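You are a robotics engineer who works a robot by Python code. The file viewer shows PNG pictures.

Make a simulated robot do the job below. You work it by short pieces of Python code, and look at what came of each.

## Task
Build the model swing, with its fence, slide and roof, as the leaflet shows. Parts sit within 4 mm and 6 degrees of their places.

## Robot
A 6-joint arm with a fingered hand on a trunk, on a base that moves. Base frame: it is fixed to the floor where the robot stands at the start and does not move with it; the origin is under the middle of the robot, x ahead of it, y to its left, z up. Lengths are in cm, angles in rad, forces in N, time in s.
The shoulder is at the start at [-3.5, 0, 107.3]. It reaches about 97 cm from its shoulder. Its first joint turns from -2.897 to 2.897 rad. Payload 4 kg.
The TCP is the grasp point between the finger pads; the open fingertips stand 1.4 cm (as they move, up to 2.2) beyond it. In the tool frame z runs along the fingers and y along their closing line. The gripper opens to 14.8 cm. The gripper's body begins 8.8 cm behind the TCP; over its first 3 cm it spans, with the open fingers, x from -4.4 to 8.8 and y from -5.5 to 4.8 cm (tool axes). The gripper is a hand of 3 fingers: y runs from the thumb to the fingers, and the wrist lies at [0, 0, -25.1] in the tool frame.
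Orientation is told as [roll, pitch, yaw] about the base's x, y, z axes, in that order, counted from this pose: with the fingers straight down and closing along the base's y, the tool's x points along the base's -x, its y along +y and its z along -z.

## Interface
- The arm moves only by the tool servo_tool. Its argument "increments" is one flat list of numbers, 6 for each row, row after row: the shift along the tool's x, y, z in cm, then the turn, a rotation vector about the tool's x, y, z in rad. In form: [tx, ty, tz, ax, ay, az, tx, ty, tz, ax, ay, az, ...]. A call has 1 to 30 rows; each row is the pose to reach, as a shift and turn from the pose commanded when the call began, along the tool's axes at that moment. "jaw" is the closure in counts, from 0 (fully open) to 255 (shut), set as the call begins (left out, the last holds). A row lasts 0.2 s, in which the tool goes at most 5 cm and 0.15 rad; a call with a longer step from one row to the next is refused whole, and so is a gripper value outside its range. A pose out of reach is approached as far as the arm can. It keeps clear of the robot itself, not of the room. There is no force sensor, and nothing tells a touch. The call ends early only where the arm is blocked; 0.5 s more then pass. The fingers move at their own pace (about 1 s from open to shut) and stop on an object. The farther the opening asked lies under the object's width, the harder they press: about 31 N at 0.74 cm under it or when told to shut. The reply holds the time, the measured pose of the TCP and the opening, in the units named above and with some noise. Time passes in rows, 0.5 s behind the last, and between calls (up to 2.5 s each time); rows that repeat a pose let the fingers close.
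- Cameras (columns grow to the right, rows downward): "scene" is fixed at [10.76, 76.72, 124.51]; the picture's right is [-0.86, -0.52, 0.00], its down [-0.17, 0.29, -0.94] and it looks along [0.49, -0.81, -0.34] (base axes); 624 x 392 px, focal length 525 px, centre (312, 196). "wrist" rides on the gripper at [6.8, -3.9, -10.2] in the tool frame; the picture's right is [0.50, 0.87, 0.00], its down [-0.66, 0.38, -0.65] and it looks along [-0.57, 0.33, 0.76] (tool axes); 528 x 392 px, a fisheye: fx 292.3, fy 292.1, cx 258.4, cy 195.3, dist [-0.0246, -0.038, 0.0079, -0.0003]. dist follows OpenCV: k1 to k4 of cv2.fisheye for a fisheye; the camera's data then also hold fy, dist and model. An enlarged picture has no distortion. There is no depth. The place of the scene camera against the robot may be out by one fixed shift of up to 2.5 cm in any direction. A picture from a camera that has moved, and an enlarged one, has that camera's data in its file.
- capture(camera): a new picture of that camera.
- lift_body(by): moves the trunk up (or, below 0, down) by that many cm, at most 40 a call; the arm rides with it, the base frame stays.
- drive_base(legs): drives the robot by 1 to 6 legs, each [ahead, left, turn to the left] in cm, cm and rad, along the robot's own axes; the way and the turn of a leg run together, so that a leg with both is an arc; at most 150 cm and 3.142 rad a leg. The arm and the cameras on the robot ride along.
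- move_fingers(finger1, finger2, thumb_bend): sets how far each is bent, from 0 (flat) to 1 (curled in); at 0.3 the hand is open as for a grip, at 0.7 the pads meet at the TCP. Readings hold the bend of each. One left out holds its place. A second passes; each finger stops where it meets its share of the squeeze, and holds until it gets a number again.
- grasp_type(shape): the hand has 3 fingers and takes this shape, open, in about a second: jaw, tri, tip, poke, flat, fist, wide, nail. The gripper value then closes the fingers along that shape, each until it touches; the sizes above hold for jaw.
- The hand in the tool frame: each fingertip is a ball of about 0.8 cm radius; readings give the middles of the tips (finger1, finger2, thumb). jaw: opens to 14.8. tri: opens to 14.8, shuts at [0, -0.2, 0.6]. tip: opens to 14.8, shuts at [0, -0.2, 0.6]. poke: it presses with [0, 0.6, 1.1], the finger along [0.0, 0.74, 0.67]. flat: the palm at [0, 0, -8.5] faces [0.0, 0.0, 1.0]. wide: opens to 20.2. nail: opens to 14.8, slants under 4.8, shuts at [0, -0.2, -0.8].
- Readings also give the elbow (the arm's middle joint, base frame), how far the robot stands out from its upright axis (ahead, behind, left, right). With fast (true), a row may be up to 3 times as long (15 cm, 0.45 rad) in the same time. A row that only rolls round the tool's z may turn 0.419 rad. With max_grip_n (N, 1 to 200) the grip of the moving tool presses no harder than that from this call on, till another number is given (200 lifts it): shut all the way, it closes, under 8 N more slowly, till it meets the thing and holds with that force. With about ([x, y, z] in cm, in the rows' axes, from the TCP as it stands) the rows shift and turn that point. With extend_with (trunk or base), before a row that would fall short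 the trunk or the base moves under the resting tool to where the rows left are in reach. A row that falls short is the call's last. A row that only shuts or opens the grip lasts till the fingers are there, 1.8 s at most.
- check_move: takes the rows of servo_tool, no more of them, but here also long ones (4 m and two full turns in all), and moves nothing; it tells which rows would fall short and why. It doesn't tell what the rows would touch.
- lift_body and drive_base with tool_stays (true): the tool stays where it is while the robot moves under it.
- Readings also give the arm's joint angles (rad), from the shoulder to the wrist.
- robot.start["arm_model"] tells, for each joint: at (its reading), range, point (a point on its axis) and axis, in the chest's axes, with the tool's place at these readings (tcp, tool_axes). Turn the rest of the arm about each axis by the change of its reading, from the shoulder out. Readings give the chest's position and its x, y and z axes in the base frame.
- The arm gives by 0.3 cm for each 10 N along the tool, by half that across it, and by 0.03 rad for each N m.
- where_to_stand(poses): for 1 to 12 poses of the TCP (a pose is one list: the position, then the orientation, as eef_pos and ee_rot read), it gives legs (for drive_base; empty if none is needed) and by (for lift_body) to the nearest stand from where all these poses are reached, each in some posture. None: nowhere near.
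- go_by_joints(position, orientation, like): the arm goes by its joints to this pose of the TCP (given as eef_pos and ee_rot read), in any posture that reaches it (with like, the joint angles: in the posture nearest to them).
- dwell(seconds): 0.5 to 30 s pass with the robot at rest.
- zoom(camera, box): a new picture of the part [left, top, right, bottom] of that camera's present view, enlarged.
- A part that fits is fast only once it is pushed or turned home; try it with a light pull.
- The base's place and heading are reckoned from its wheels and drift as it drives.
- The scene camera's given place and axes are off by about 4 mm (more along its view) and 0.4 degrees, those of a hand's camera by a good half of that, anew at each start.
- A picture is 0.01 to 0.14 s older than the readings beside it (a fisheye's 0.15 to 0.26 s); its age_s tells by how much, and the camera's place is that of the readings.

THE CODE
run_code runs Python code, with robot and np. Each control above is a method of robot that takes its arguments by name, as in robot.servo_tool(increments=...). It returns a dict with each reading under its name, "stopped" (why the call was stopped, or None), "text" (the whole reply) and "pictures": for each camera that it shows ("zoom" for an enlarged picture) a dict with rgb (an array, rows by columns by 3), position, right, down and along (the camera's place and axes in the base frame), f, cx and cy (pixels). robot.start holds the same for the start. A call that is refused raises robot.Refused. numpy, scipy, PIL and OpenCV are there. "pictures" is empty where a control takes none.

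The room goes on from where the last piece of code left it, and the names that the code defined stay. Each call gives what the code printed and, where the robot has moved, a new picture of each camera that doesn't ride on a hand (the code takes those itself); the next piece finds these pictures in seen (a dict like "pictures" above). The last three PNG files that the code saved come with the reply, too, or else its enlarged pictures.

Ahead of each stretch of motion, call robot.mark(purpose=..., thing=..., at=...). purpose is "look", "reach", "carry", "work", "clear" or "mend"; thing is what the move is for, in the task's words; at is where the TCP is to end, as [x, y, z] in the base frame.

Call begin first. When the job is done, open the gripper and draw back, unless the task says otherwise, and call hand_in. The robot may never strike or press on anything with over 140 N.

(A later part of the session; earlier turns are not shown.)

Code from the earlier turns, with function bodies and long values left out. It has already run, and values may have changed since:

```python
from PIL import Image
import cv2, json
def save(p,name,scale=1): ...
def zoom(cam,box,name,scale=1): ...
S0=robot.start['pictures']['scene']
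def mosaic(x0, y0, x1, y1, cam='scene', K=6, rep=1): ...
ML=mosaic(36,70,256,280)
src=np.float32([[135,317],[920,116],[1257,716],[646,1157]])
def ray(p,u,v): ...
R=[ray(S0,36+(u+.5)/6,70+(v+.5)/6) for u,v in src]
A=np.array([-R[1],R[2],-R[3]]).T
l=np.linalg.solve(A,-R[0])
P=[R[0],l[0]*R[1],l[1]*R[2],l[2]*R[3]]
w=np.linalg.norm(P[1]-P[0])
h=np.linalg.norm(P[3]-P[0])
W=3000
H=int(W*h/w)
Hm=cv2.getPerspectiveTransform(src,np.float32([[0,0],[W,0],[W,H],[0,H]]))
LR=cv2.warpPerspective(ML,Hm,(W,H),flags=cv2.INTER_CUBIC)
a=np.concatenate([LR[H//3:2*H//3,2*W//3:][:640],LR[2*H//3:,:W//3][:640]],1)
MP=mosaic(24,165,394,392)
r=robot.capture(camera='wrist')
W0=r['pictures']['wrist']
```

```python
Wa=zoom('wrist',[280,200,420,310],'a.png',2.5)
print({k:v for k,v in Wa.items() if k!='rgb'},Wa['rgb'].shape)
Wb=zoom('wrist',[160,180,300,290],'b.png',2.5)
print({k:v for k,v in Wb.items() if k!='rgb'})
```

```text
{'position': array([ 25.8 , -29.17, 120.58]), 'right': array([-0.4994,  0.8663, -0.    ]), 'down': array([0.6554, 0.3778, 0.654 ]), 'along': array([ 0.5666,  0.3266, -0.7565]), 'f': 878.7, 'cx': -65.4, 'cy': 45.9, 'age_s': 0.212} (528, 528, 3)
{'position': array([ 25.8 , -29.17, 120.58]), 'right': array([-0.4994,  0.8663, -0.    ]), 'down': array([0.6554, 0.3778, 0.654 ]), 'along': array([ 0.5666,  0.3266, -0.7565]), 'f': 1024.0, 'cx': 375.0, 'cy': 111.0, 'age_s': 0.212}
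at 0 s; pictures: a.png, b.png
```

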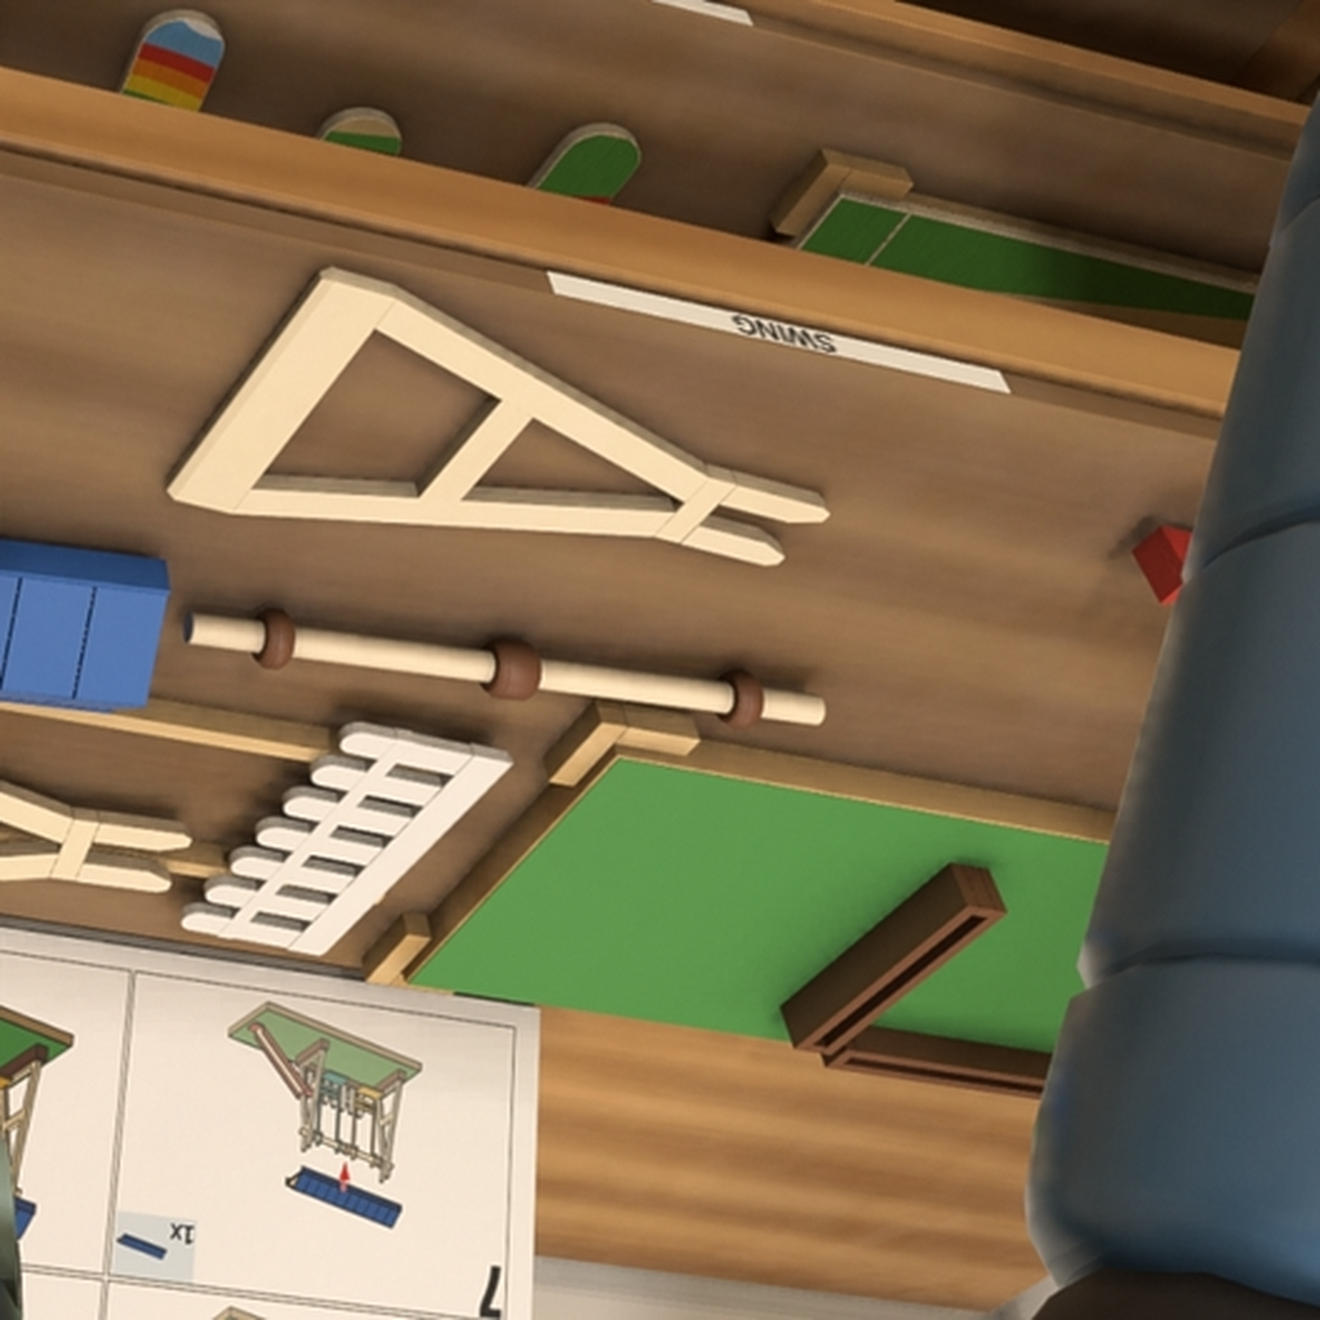

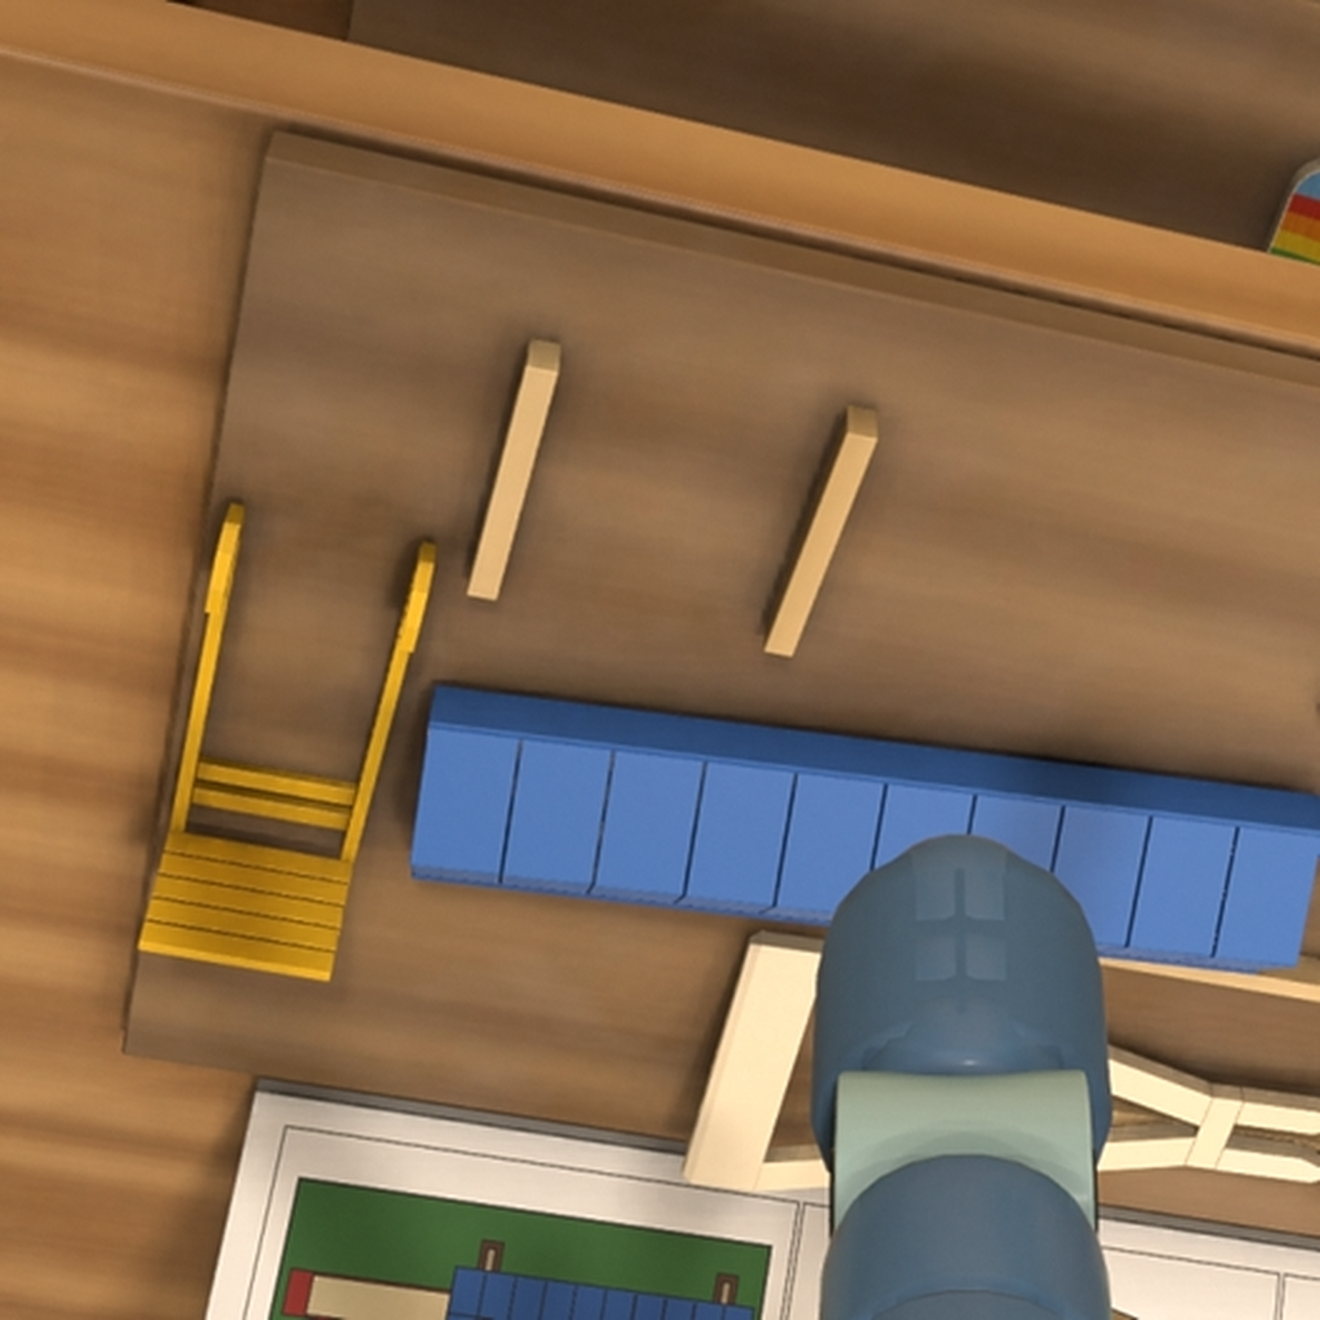

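```python
def wr(p,u,v,s): # pixel in saved image scaled by s -> ray
    return p['position'],ray(p,(u+.5)/s,(v+.5)/s)
def mr(u,v): # MP mosaic px
    return S0['position'],ray(S0,24+(u+.5)/6,165+(v+.5)/6)
def tri(rays):
    A=np.zeros((3,3));b=np.zeros(3)
    for o,d in rays:
        M=np.eye(3)-np.outer(d,d);A+=M;b+=M@o
    X=np.linalg.solve(A,b)
    return X,[np.round((np.eye(3)-np.outer(d,d))@(X-o),2) for o,d in rays]
C={'plate_nr':((398+950,547),(Wa,620,758)),'plate_fr':((938,484),(Wa,410,982)),'ridge+':((611+950,315),(Wa,148,706)),
'ridge-':((750+950,130),(Wb,411,865)),'stick':((1077+950,217),(Wb,527,369)),'lab1':((991+950,520),(Wa,553,293)),'lab2':((875+950,710),(Wa,1010,392)),
'tray':((1180+950,200),(Wb,268,158)),'trayfar':((469+950,124),(Wb,123,1051)),'sockR':((1069,685),(Wa,966,908)),'sockRfar':((727,654),(Wa,820,1052)),'Afoot':((1017+950,428),(Wa,322,281))}
for k,(m,(p,u,v)) in C.items():
    X,res=tri([mr(*m),wr(p,u,v,2.5)]);print(k,X.round(2),res[0])
```

```text
plate_nr [60.16 15.34 86.57] [0.27 0.02 0.31]
plate_fr [72.54 18.24 86.63] [0.2  0.01 0.3 ]
ridge+ [62.62  1.26 88.14] [0.31 0.03 0.39]
ridge- [ 68.66 -16.79  88.11] [0.36 0.03 0.5 ]
stick [ 56.76 -19.78  85.9 ] [0.4  0.04 0.38]
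lab1 [48.38  2.87 85.11] [0.31 0.03 0.23]
lab2 [45.56 14.57 85.2 ] [0.24 0.03 0.17]
tray [ 55.25 -25.51  85.01] [0.39 0.04 0.34]
trayfar [ 83.03 -18.89  85.26] [0.3  0.02 0.51]
sockR [59.43 27.15 88.03] [0.25 0.02 0.3 ]
sockRfar [67.8  30.18 87.93] [0.21 0.02 0.3 ]
Afoot [50.26 -2.38 85.63] [0.35 0.04 0.28]
at 0 s; pictures: none, as the robot has not moved
```

```python
from scipy.spatial.transform import Rotation as Rot
from PIL import ImageDraw
def proj(p,X):
    X=np.asarray(X,float); d=X-p['position']
    x=d@p['right'];y=d@p['down'];z=d@p['along']
    return np.stack([p['cx']+p['f']*x/z,p['cy']+p['f']*y/z],-1)
MPp=dict(position=S0['position'].copy(),right=S0['right'],down=S0['down'],along=S0['along'],f=S0['f']*6,cx=(312-24)*6,cy=(196-165)*6,rgb=MP)
TH=np.radians(13.2)
def T2B(u,v,z,th=None):
    th=TH if th is None else th
    return np.stack(np.broadcast_arrays(u*np.cos(th)-v*np.sin(th),u*np.sin(th)+v*np.cos(th),z),-1)
def B2T(X,th=None):
    th=TH if th is None else th
    X=np.asarray(X,float);return np.stack([X[...,0]*np.cos(th)+X[...,1]*np.sin(th),-X[...,0]*np.sin(th)+X[...,1]*np.cos(th),X[...,2]],-1)
def ortho(p,z,ur,vr,ppc=20,grid=5):
    us=np.arange(ur[1],ur[0],-1/ppc); vs=np.arange(vr[1],vr[0],-1/ppc)
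    V,U=np.meshgrid(vs,us)
    q=(proj(p,T2B(U,V,z))-0.5).astype(np.float32)
    im=Image.fromarray(cv2.remap(p['rgb'],q[...,0],q[...,1],cv2.INTER_CUBIC))
    d=ImageDraw.Draw(im)
    if grid:
      for u in np.arange(np.ceil(ur[0]/grid)*grid,ur[1],grid):
        for v in np.arange(np.ceil(vr[0]/grid)*grid,vr[1],grid):
            x=(vr[1]-v)*ppc;y=(ur[1]-u)*ppc
            d.line([x-3,y,x+3,y],fill=(255,0,255));d.line([x,y-3,x,y+3],fill=(255,0,255))
        d.text((2,(ur[1]-u)*ppc),f'{u:g}',fill=(255,255,0))
      for v in np.arange(np.ceil(vr[0]/grid)*grid,vr[1],grid): d.text(((vr[1]-v)*ppc,2),f'{v:g}',fill=(255,255,0))
    return im
MPs=dict(MPp);MPs['position']=MPp['position']+np.array([0.6,0.06,0.7])
ortho(MPs,86,(44,80),(-44,40),22).save('a.png')
Hz=zoom('scene',[425,0,575,125],'b.png',2.5)
print({k:v for k,v in Hz.items() if k!='rgb'})
```

```text
{'position': array([ 10.76,  76.72, 124.51]), 'right': array([-0.8565, -0.5161,  0.    ]), 'down': array([-0.173 ,  0.2871, -0.9421]), 'along': array([ 0.4862, -0.807 , -0.3352]), 'f': 1645.1, 'cx': -277.6, 'cy': 614.7, 'age_s': 0.022}
at 0 s; pictures: a.png, b.png
```

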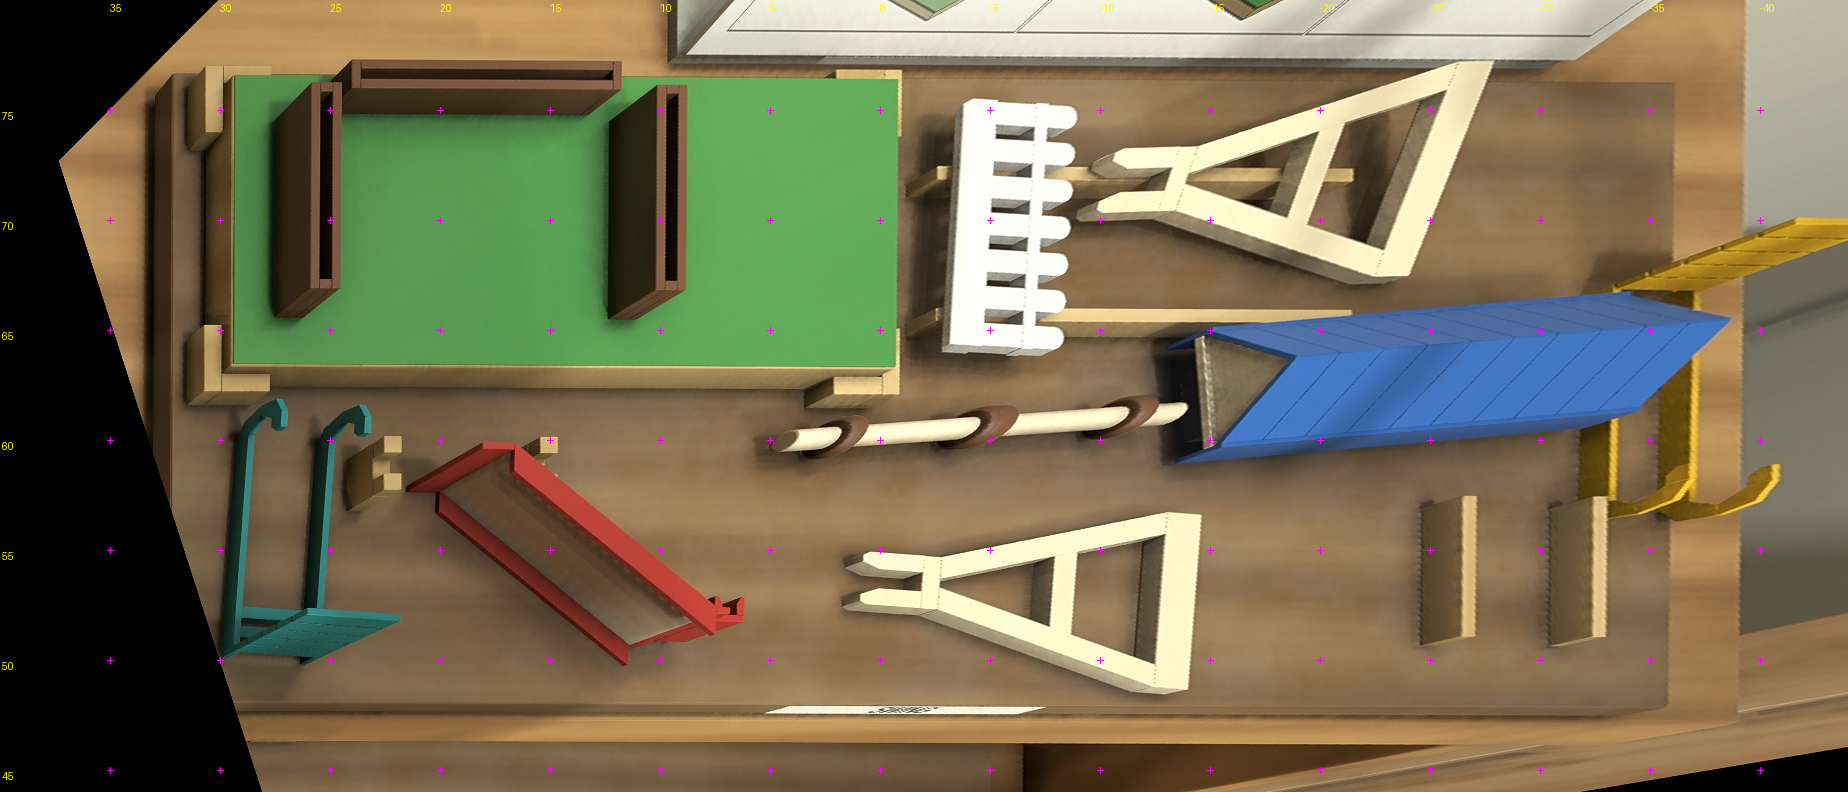

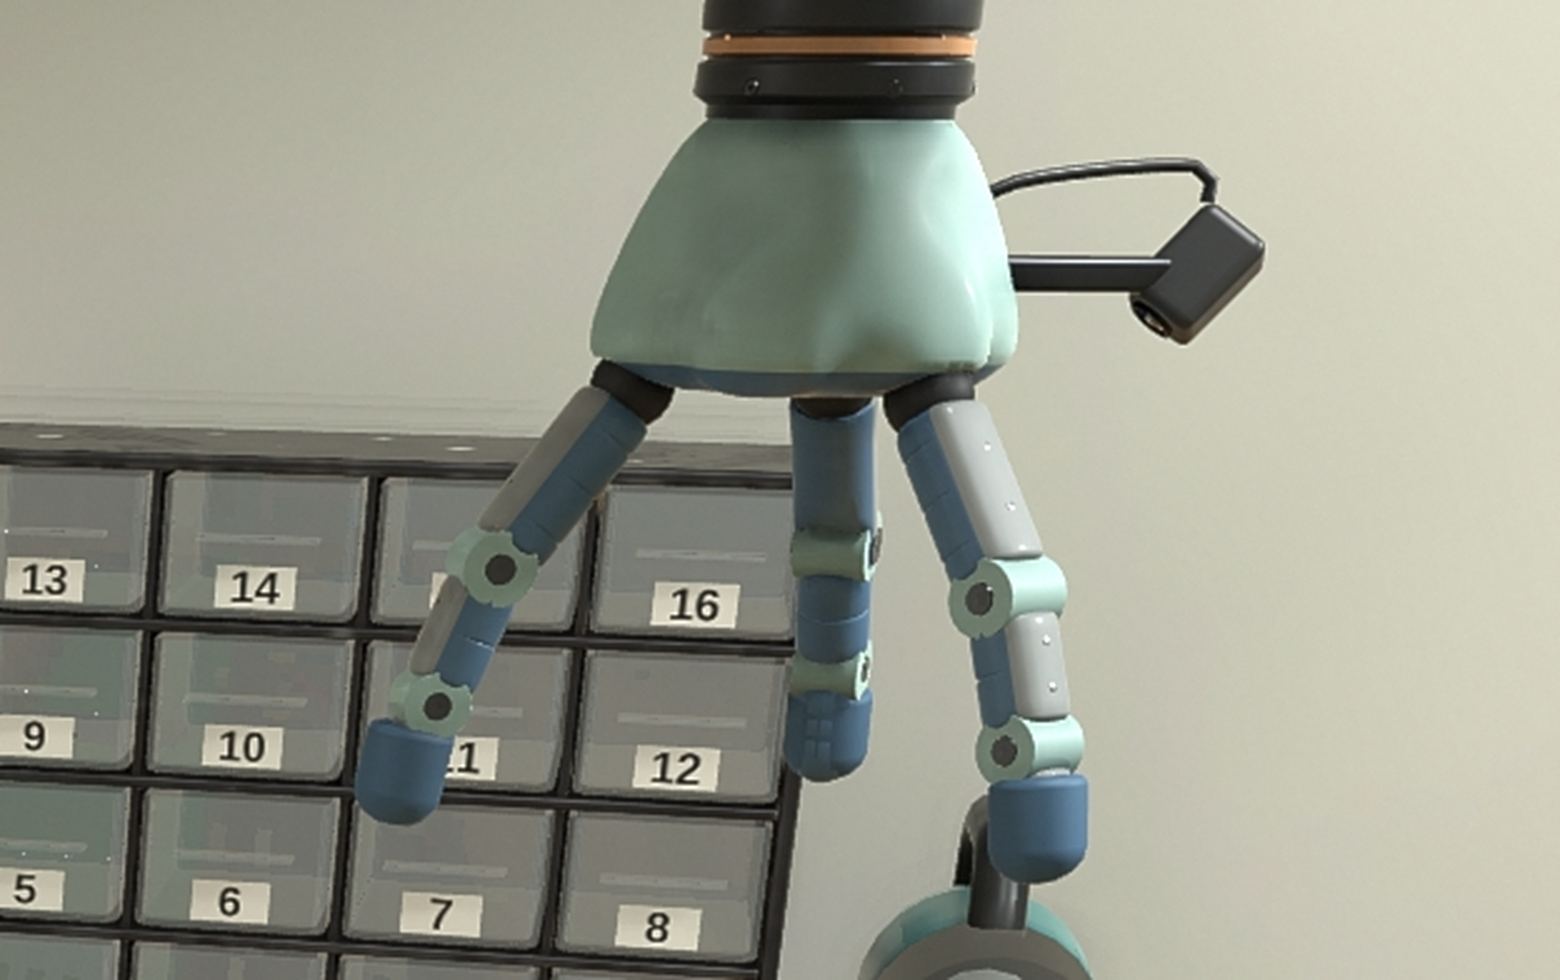

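```python
for i in range(4):
    r=robot.capture(camera='wrist'); p=r['pictures']['wrist']; print(p['position'],p['right'],p['down'],p['along'],p['age_s'])
print(r.keys())
ims=[]
for box in ([50,60,130,140],[220,245,300,325],[395,60,475,140]):
    p=robot.zoom(camera='wrist',box=box)['pictures']['zoom']; print(p['f'],p['cx'],p['cy'],p['rgb'].shape)
    Rt=Rot.from_euler('xyz',robot.start['ee_rot']).as_matrix()@np.diag([-1,1,-1])
    im=Image.fromarray(p['rgb']);d=ImageDraw.Draw(im)
    for tp in robot.start['fingertips']:
        X=np.array(robot.start['eef_pos'])+Rt@np.array(tp)
        q=proj(p,X); d.ellipse([q[0]-2,q[1]-2,q[0]+2,q[1]+2],fill=(255,0,0))
        n=(X-p['position']);n/=np.linalg.norm(n);a=np.cross(n,[0,0,1]);a/=np.linalg.norm(a);b=np.cross(n,a)
        pts=[tuple(proj(p,X+0.8*(np.cos(t)*a+np.sin(t)*b))) for t in np.linspace(0,2*np.pi,40)]
        d.line(pts,fill=(255,255,0))
    ims.append(np.array(im))
Image.fromarray(np.concatenate(ims,1)).save('a.png')
```

```text
[ 25.8  -29.17 120.58] [-0.4994  0.8663 -0.    ] [0.6554 0.3778 0.654 ] [ 0.5666  0.3266 -0.7565] 0.212
[ 25.8  -29.17 120.58] [-0.4994  0.8663 -0.    ] [0.6554 0.3778 0.654 ] [ 0.5666  0.3266 -0.7565] 0.212
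[ 25.8  -29.17 120.58] [-0.4994  0.8663 -0.    ] [0.6554 0.3778 0.654 ] [ 0.5666  0.3266 -0.7565] 0.212
[ 25.8  -29.17 120.58] [-0.4994  0.8663 -0.    ] [0.6554 0.3778 0.654 ] [ 0.5666  0.3266 -0.7565] 0.212
dict_keys(['stopped', 'text', 'taken', 'pictures'])
972.2 995.1 687.8 (528, 528, 3)
1695.5 253.5 -291.9 (528, 528, 3)
911.1 -471.3 671.4 (528, 528, 3)
at 0 s; pictures: a.png
```

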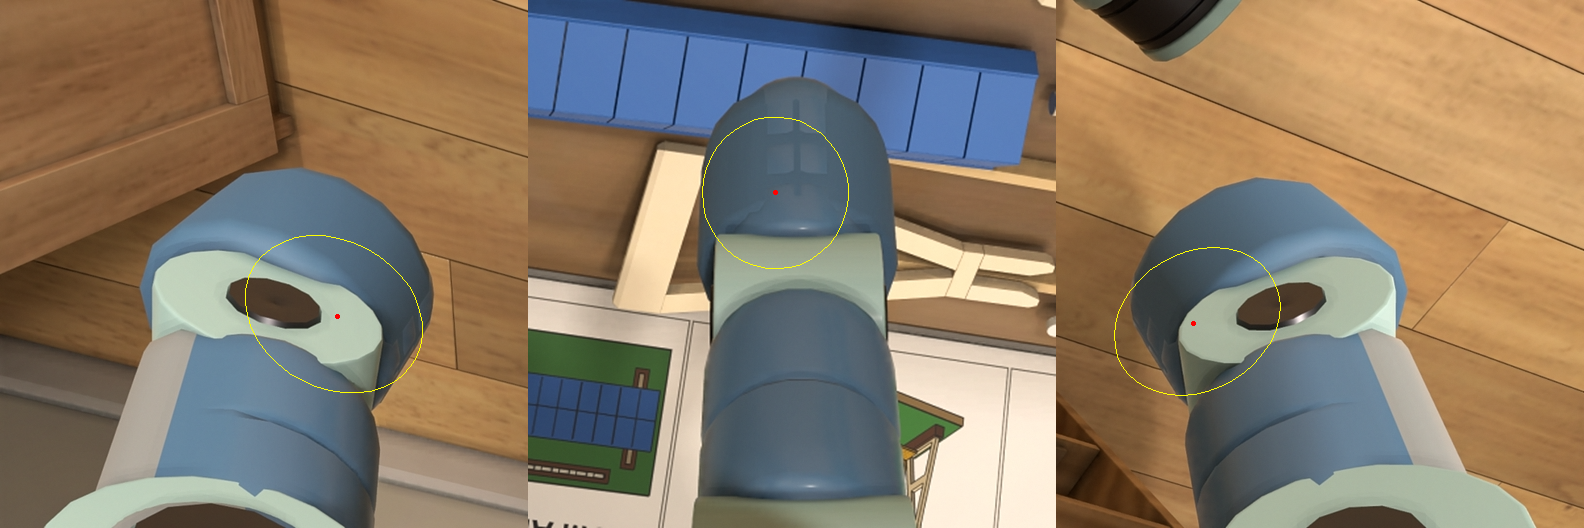

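```python
def fray(p,u,v):
    K=np.array([[p['f'],0,p['cx']],[0,p['fy'],p['cy']],[0,0,1]])
    x,y=cv2.fisheye.undistortPoints(np.array([[[u,v]]],float),K,np.array(p['dist']))[0,0]
    d=p['along']+x*p['right']+y*p['down'];return d/np.linalg.norm(d)
def hit(o,d,z): return o+d*(z-o[2])/d[2]
for px,z in (((1020,95),5),((1020,95),0),((915,20),0),((545,135),0),((960,268),0),((1290,110),30),((1290,110),60)):
    X=hit(W0['position'],fray(W0,px[0]/2.5,px[1]/2.5),z);print(px,X.round(1),B2T(X).round(1))
zoom('wrist',[340,0,528,100],'a.png',2)
save(S0,'b.png',2)
AM=robot.start['arm_model']
def fk(q,chest,Rc,full=False):
    Rr=np.eye(3);t=np.zeros(3);pts=[]
    for i in range(7):
        p=np.array(AM['point'][i]);a=np.array(AM['axis'][i])
        pts.append(Rr@p+t)
        if np.linalg.norm(a)<.5: continue
        Ri=Rot.from_rotvec(a/np.linalg.norm(a)*(q[i]-AM['at'][i])).as_matrix()
        t=Rr@(p-Ri@p)+t;Rr=Rr@Ri
    P=chest+Rc@(Rr@np.array(AM['tcp'])+t); Rt=Rc@Rr@np.array(AM['tool_axes']).T
    if full: return P,Rt,[chest+Rc@x for x in pts]
    return P,Rt
ch0=np.array(robot.start['chest position']);Rc0=np.array(robot.start['chest axes']).T
print(fk(robot.start['joint angles'],ch0,Rc0,True))
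```

```text
(1020, 95) [ 5.2 31.5  5. ] [12.2 29.5  5. ]
(1020, 95) [ 4.3 34.2  0. ] [12.  32.3  0. ]
(915, 20) [ 6.4 10.4  0. ] [8.7 8.7 0. ]
(545, 135) [ 57.7 -30.    0. ] [ 49.3 -42.4   0. ]
(960, 268) [38.9 46.8  0. ] [48.6 36.6  0. ]
(1290, 110) [-34.5  62.2  30. ] [-19.4  68.5  30. ]
(1290, 110) [-14.5  31.9  60. ] [-6.9 34.4 60. ]
(array([ 32.66611847, -25.25169586, 110.44801917]), array([[-9.99929208e-01, -1.69705817e-04, -6.32952841e-04],
       [-2.30133935e-04,  1.00000003e+00, -3.61239537e-04],
       [ 6.33126005e-04, -3.25563160e-04, -9.99929169e-01]]), [array([-6.3336  , -0.13    , 90.744325]), array([ -3.5129,  -0.13  , 107.2548]), array([ -1.29555058,  -0.40203944, 118.25820404]), array([  6.75469821,  -3.42603836, 143.30836059]), array([ 15.88553519, -10.73341437, 143.24439936]), array([ 32.67855234, -25.24016218, 135.51531047]), array([ 32.67666654, -25.24058982, 128.51526864])])
at 0 s; pictures: a.png, b.png
```

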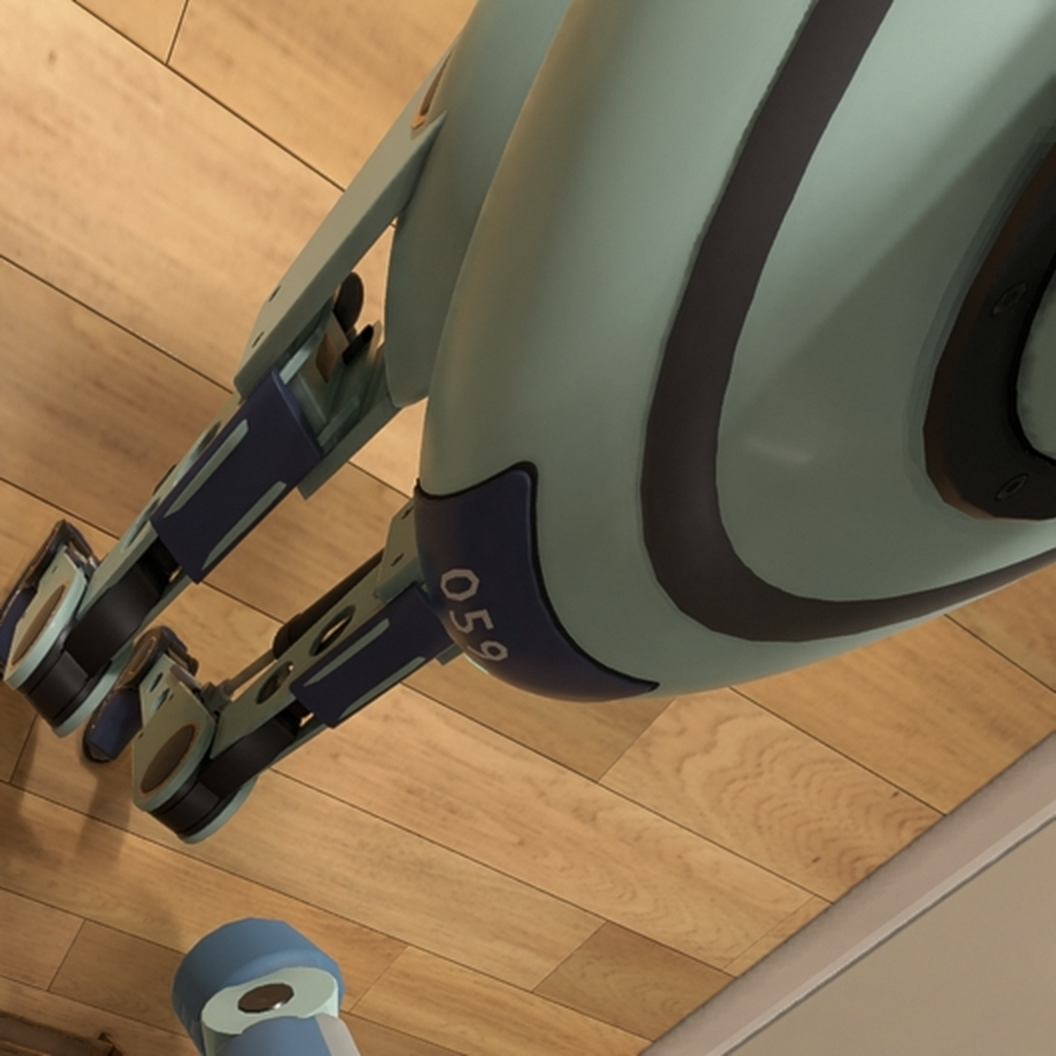

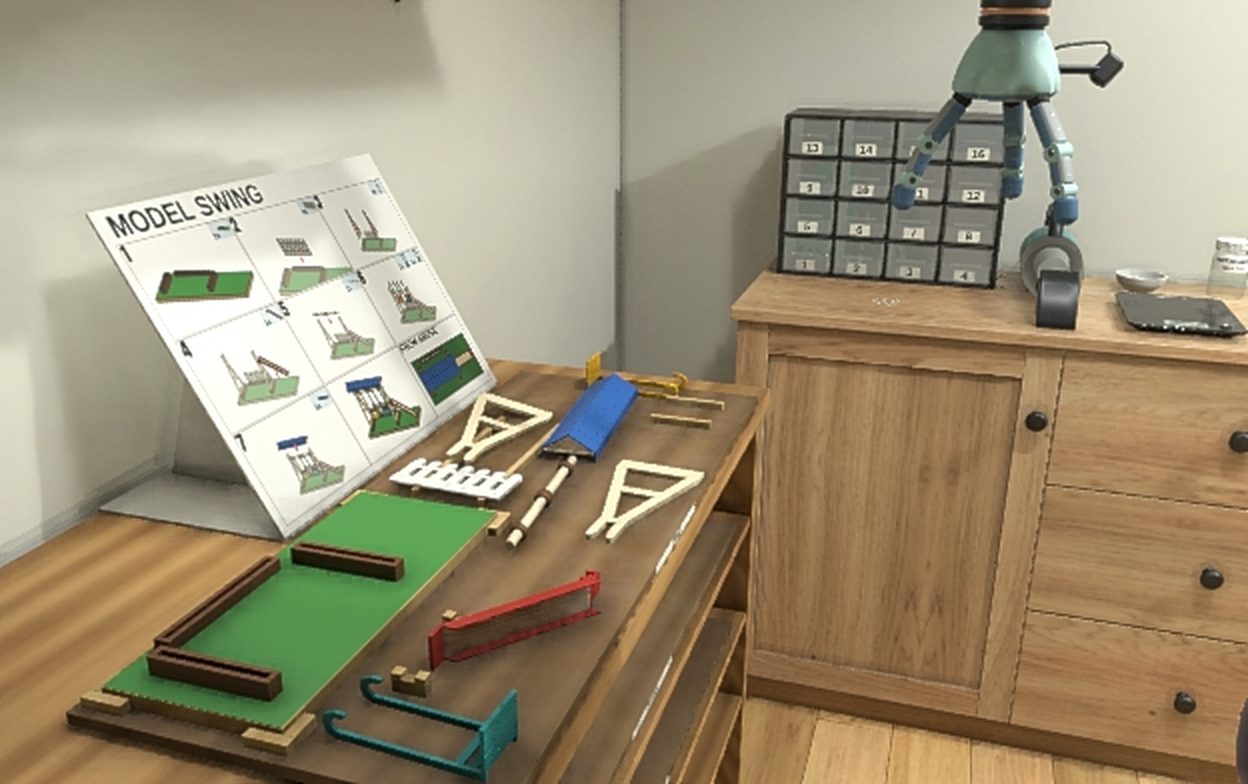

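```python
from scipy.optimize import least_squares
AP=np.array(AM['point']);AA=np.array(AM['axis']);AA[np.linalg.norm(AA,axis=1)>.5]/=np.linalg.norm(AA,axis=1)[np.linalg.norm(AA,axis=1)>.5,None]
QR=np.array(AM['range']);Q0=np.array(AM['at']);ACT=[0,1,3,4,5,6]
TA=Rot.from_matrix(np.array(AM['tool_axes']).T).as_matrix()
def rotv(w): return cv2.Rodrigues(np.asarray(w,float))[0]
def logR(R): return Rot.from_matrix(R).as_rotvec()
def fkj(q,chest,Rc):
    Rr=Rc.copy();t=chest.copy();pts=[];axs=[]
    for i in range(7):
        pts.append(Rr@AP[i]+t);axs.append(Rr@AA[i])
        if i==2: continue
        Ri=rotv(AA[i]*(q[i]-Q0[i]));t=Rr@(AP[i]-Ri@AP[i])+t;Rr=Rr@Ri
    P=Rr@np.array(AM['tcp'])+t
    J=np.array([np.r_[np.cross(axs[i],P-pts[i]),30*axs[i]] for i in ACT]).T
    return P,Rr@TA,J,pts
def ik(P,R,q,chest,Rc,it=40):
    q=np.array(q,float)
    for k in range(it):
        p,r,J,_=fkj(q,chest,Rc);e=np.r_[P-p,30*logR(R@r.T)]
        if np.linalg.norm(e)<1e-3: break
        dq=J.T@np.linalg.solve(J@J.T+0.05*np.eye(6),e);m=np.abs(dq).max()
        q[ACT]+=dq*min(1,0.4/m)
    return q,np.linalg.norm(e)
def Rz(a): return rotv([0,0,a])
def nrm(a): a=np.asarray(a,float);return a/np.linalg.norm(a)
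def Ryz(y,z):
    z=nrm(z);y=np.asarray(y,float);y=nrm(y-z*(y@z));return np.array([np.cross(y,z),y,z]).T
def track(keys,q,chest,Rc,n=25):
    out=[];mn=9
    P,R,_,_=fkj(q,chest,Rc)
    for name,P1,R1 in keys:
        P1=np.array(P1,float);w=logR(R1@R.T);qs=[];em=0
        for s in np.linspace(0,1,n+1)[1:]:
            q,e=ik(P+s*(P1-P),rotv(s*w)@R,q,chest,Rc);qs.append(q);em=max(em,e)
        qs=np.array(qs);marg=np.minimum(qs-QR[:,0],QR[:,1]-qs)[:,ACT].min(0)
        print(f'{name:10s}',q[ACT].round(2),'err%.2f'%em,'marg',marg.min().round(2),ACT[marg.argmin()],'min|q6|',np.abs(qs[:,5]).min().round(2))
        P,R=P1,R1
    return q
s_,c_=np.sin,np.cos
dn=[0,0,-1]
a25=np.radians(25)
keys=[('fpick',[69.7,-10,86.6],Ryz([0,1,0],dn)),('fup',[68,-5,100],Ryz([0,1,0],dn)),('fplace',[74.7,19.3,93.4],Ryz([0,0,-1],[1,0,0])),('back',[62,15,104],Ryz([0,0,-1],[1,0,0])),
('A2pick',[72,-14,87],Ryz([1,0,0],dn)),('A2place',[70,26.9,98],Ryz([1,0,0],[0,1,0])),('A1pick',[53,-3,86.4],Ryz([1,0,0],dn)),('A1place',[70,11.8,98],Ryz([1,0,0],[0,1,0])),
('slpick',[54,12,87.5],Ryz([.8,-.6,0],dn)),('slplace',[69,6.5,92],Ryz([0,.6,-.8],[1,0,-.2])),
('beam',[60.5,-4.7,86.4],Ryz([1,0,0],dn)),('beampl',[70,19.3,99.5],Ryz([1,0,0],dn)),
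('teal',[50.5,28,87.5],Ryz([-1,0,0],dn)),('tealpl',[65,16,91],Ryz([0,0,-1],[1,0,-.45])),
('yel',[66.7,-33.3,87.5],Ryz([1,0.01,0],dn)),('yelpl',[65,22.5,91],Ryz([0,0,-1],[1,0,-.45])),
('roof',[63,-24,87],Ryz([1,0,0],dn)),('roofpl',[70,19.3,104],Ryz([1,0,0],dn))]
for st in ([12,0],[16,-3]):
    print(st)
    track(keys,np.array(robot.start['joint angles']),ch0+np.array([*st,0]),Rc0)
```

```text
[12, 0]
fpick      [ 0.16  0.72  1.29  0.03  0.97 -1.75] err0.00 marg 0.75 6 min|q6| 0.96
fup        [ 0.09  0.5   1.28  0.02  1.19 -1.66] err0.00 marg 0.81 5 min|q6| 0.98
fplace     [-0.43  0.8   1.92 -2.71  1.36 -0.17] err0.00 marg 0.15 4 min|q6| 0.58
back       [-0.49  0.39  2.43 -2.66  1.45 -0.15] err0.00 marg 0.14 3 min|q6| 1.37
A2pick     [ 0.22  0.8   1.11  0.04  1.07 -0.24] err0.00 marg 0.17 3 min|q6| 0.91
A2place    [-0.03  0.94  1.28  1.59  1.55 -0.82] err0.00 marg 0.46 5 min|q6| 1.09
A1pick     [ 0.07  0.35  2.02  0.02  0.6  -0.08] err0.00 marg 0.49 5 min|q6| 0.6
A1place    [ 0.21  0.97  1.21  1.45  1.74 -0.79] err0.00 marg 0.27 5 min|q6| 0.63
slpick     [-0.27  0.38  1.93 -0.07  0.67  0.97] err0.00 marg 0.32 5 min|q6| 0.61
slplace    [-0.18  0.62  2.25 -2.96  1.28  0.6 ] err0.00 marg -0.09 4 min|q6| 0.72
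beam       [ 0.09  0.5   1.74  0.02  0.74 -0.11] err0.00 marg 0.01 4 min|q6| 0.61
beampl     [-0.32  0.67  1.   -0.06  1.31  0.33] err0.00 marg 0.7 5 min|q6| 0.76
teal       [-0.61  0.47  1.8  -0.14  0.74 -2.44] err0.00 marg 0.57 6 min|q6| 0.74
tealpl     [-0.44  0.52  2.26 -2.62  0.99 -0.18] err0.00 marg 0.24 4 min|q6| 0.36
yel        [ 0.53  0.88  0.97  0.09  1.15 -0.57] err0.00 marg 0.31 4 min|q6| 0.58
yelpl      [-0.58  0.56  2.15 -2.44  0.97 -0.28] err0.00 marg 0.41 3 min|q6| 0.61
roof       [ 0.42  0.66  1.41  0.09  0.92 -0.47] err0.00 marg 0.41 3 min|q6| 0.65
roofpl     [-0.33  0.65  0.9  -0.05  1.43  0.33] err0.00 marg 0.58 5 min|q6| 0.92
[16, -3]
fpick      [ 0.12  0.61  1.5   0.03  0.86 -1.71] err0.00 marg 0.75 6 min|q6| 0.86
fup        [ 0.04  0.38  1.48  0.01  1.11 -1.61] err0.00 marg 0.9 5 min|q6| 0.87
fplace     [-0.52  0.79  1.99 -2.62  1.43 -0.18] err0.00 marg 0.24 4 min|q6| 0.62
back       [-0.63  0.39  2.48 -2.52  1.52 -0.16] err0.00 marg 0.08 3 min|q6| 1.44
A2pick     [ 0.19  0.67  1.37  0.04  0.94 -0.21] err0.00 marg 0.12 3 min|q6| 0.87
A2place    [-0.08  0.86  1.47  1.63  1.51 -0.93] err0.00 marg 0.5 5 min|q6| 0.96
A1pick     [-0.    0.28  2.16 -0.    0.53  0.  ] err0.00 marg 0.41 3 min|q6| 0.53
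A1place    [ 0.17  0.87  1.44  1.45  1.7  -0.92] err0.00 marg 0.31 5 min|q6| 0.56
slpick     [-0.36  0.33  2.03 -0.1   0.62  1.08] err0.00 marg 0.37 5 min|q6| 0.54
slplace    [-0.28  0.61  2.35 -2.85  1.37  0.6 ] err0.00 marg 0.01 4 min|q6| 0.68
beam       [ 0.03  0.41  1.9   0.01  0.66 -0.04] err0.00 marg 0.11 4 min|q6| 0.6
beampl     [-0.4   0.58  1.18 -0.07  1.23  0.41] err0.00 marg 0.68 3 min|q6| 0.68
teal       [-0.71  0.45  1.85 -0.17  0.71 -2.32] err0.00 marg 0.69 6 min|q6| 0.71
tealpl     [-0.56  0.51  2.32 -2.51  1.06 -0.19] err0.00 marg 0.24 3 min|q6| 0.42
yel        [ 0.52  0.72  1.28  0.1   0.99 -0.58] err0.00 marg 0.24 3 min|q6| 0.57
yelpl      [-0.7   0.56  2.2  -2.33  1.04 -0.29] err0.00 marg 0.36 3 min|q6| 0.6
roof       [ 0.4   0.55  1.63  0.09  0.81 -0.46] err0.00 marg 0.37 3 min|q6| 0.63
roofpl     [-0.4   0.55  1.09 -0.07  1.34  0.41] err0.00 marg 0.66 5 min|q6| 0.81
at 0 s; pictures: none, as the robot has not moved
```

```python
for px,z in (((225,160),0),((240,10),0),((70,310),0)):
    X=hit(W0['position'],fray(W0,px[0]/2.5,px[1]/2.5),z);print(px,X.round(1),B2T(X).round(1))
q=track(keys,np.array(robot.start['joint angles']),ch0+np.array([13,-7,0]),Rc0)
def crop(img,x0,y0,x1,y1,s,name,step=None):
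    im=Image.fromarray(img[y0:y1,x0:x1]).resize((int((x1-x0)*s),int((y1-y0)*s)),Image.BICUBIC)
    if name: im.save(name)
    return im
crop(MP,1000,360,1450,540,4,'a.png')
crop(MP,1170,170,1530,420,4,'b.png')
crop(MP,1590,370,1990,660,4,'c.png')
```

```text
(225, 160) [ 85.3 -85.1   0. ] [  63.6 -102.3    0. ]
(240, 10) [ 56.1 -93.1  -0. ] [  33.3 -103.5   -0. ]
(70, 310) [ 135.7 -122.1    0. ] [ 104.2 -149.8    0. ]
fpick      [ 0.05  0.67  1.38  0.01  0.92 -1.63] err0.00 marg 0.75 6 min|q6| 0.92
fup        [-0.04  0.47  1.34 -0.01  1.17 -1.53] err0.00 marg 0.84 5 min|q6| 0.93
fplace     [-0.56  0.84  1.83 -2.57  1.34 -0.25] err0.00 marg 0.29 4 min|q6| 0.69
back       [-0.68  0.44  2.33 -2.47  1.45 -0.23] err0.00 marg 0.23 3 min|q6| 1.35
A2pick     [ 0.11  0.73  1.24  0.02  1.   -0.12] err0.00 marg 0.27 3 min|q6| 0.96
A2place    [-0.15  0.93  1.3   1.66  1.46 -0.84] err0.00 marg 0.55 5 min|q6| 1.02
A1pick     [-0.1   0.34  2.05 -0.03  0.59  0.12] err0.00 marg 0.51 3 min|q6| 0.59
A1place    [ 0.1   0.92  1.32  1.51  1.65 -0.84] err0.00 marg 0.36 5 min|q6| 0.6
slpick     [-0.42  0.42  1.88 -0.11  0.7   1.14] err0.00 marg 0.42 5 min|q6| 0.57
slplace    [-0.36  0.64  2.22 -2.76  1.28  0.55] err0.00 marg 0.1 4 min|q6| 0.76
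beam       [-0.05  0.47  1.78 -0.01  0.72  0.06] err0.00 marg 0.2 4 min|q6| 0.68
beampl     [-0.44  0.73  0.89 -0.07  1.37  0.45] err0.00 marg 0.64 5 min|q6| 0.74
teal       [-0.73  0.55  1.66 -0.16  0.81 -2.31] err0.00 marg 0.67 5 min|q6| 0.81
tealpl     [-0.61  0.56  2.17 -2.42  0.99 -0.28] err0.00 marg 0.4 3 min|q6| 0.47
yel        [ 0.44  0.74  1.23  0.08  1.01 -0.49] err0.00 marg 0.4 3 min|q6| 0.66
yelpl      [-0.73  0.62  2.03 -2.25  0.97 -0.39] err0.00 marg 0.52 3 min|q6| 0.68
roof       [ 0.31  0.57  1.57  0.07  0.84 -0.36] err0.00 marg 0.53 3 min|q6| 0.71
roofpl     [-0.44  0.73  0.77 -0.07  1.49  0.44] err0.00 marg 0.52 5 min|q6| 0.84
at 0 s; pictures: a.png, b.png, c.png
```

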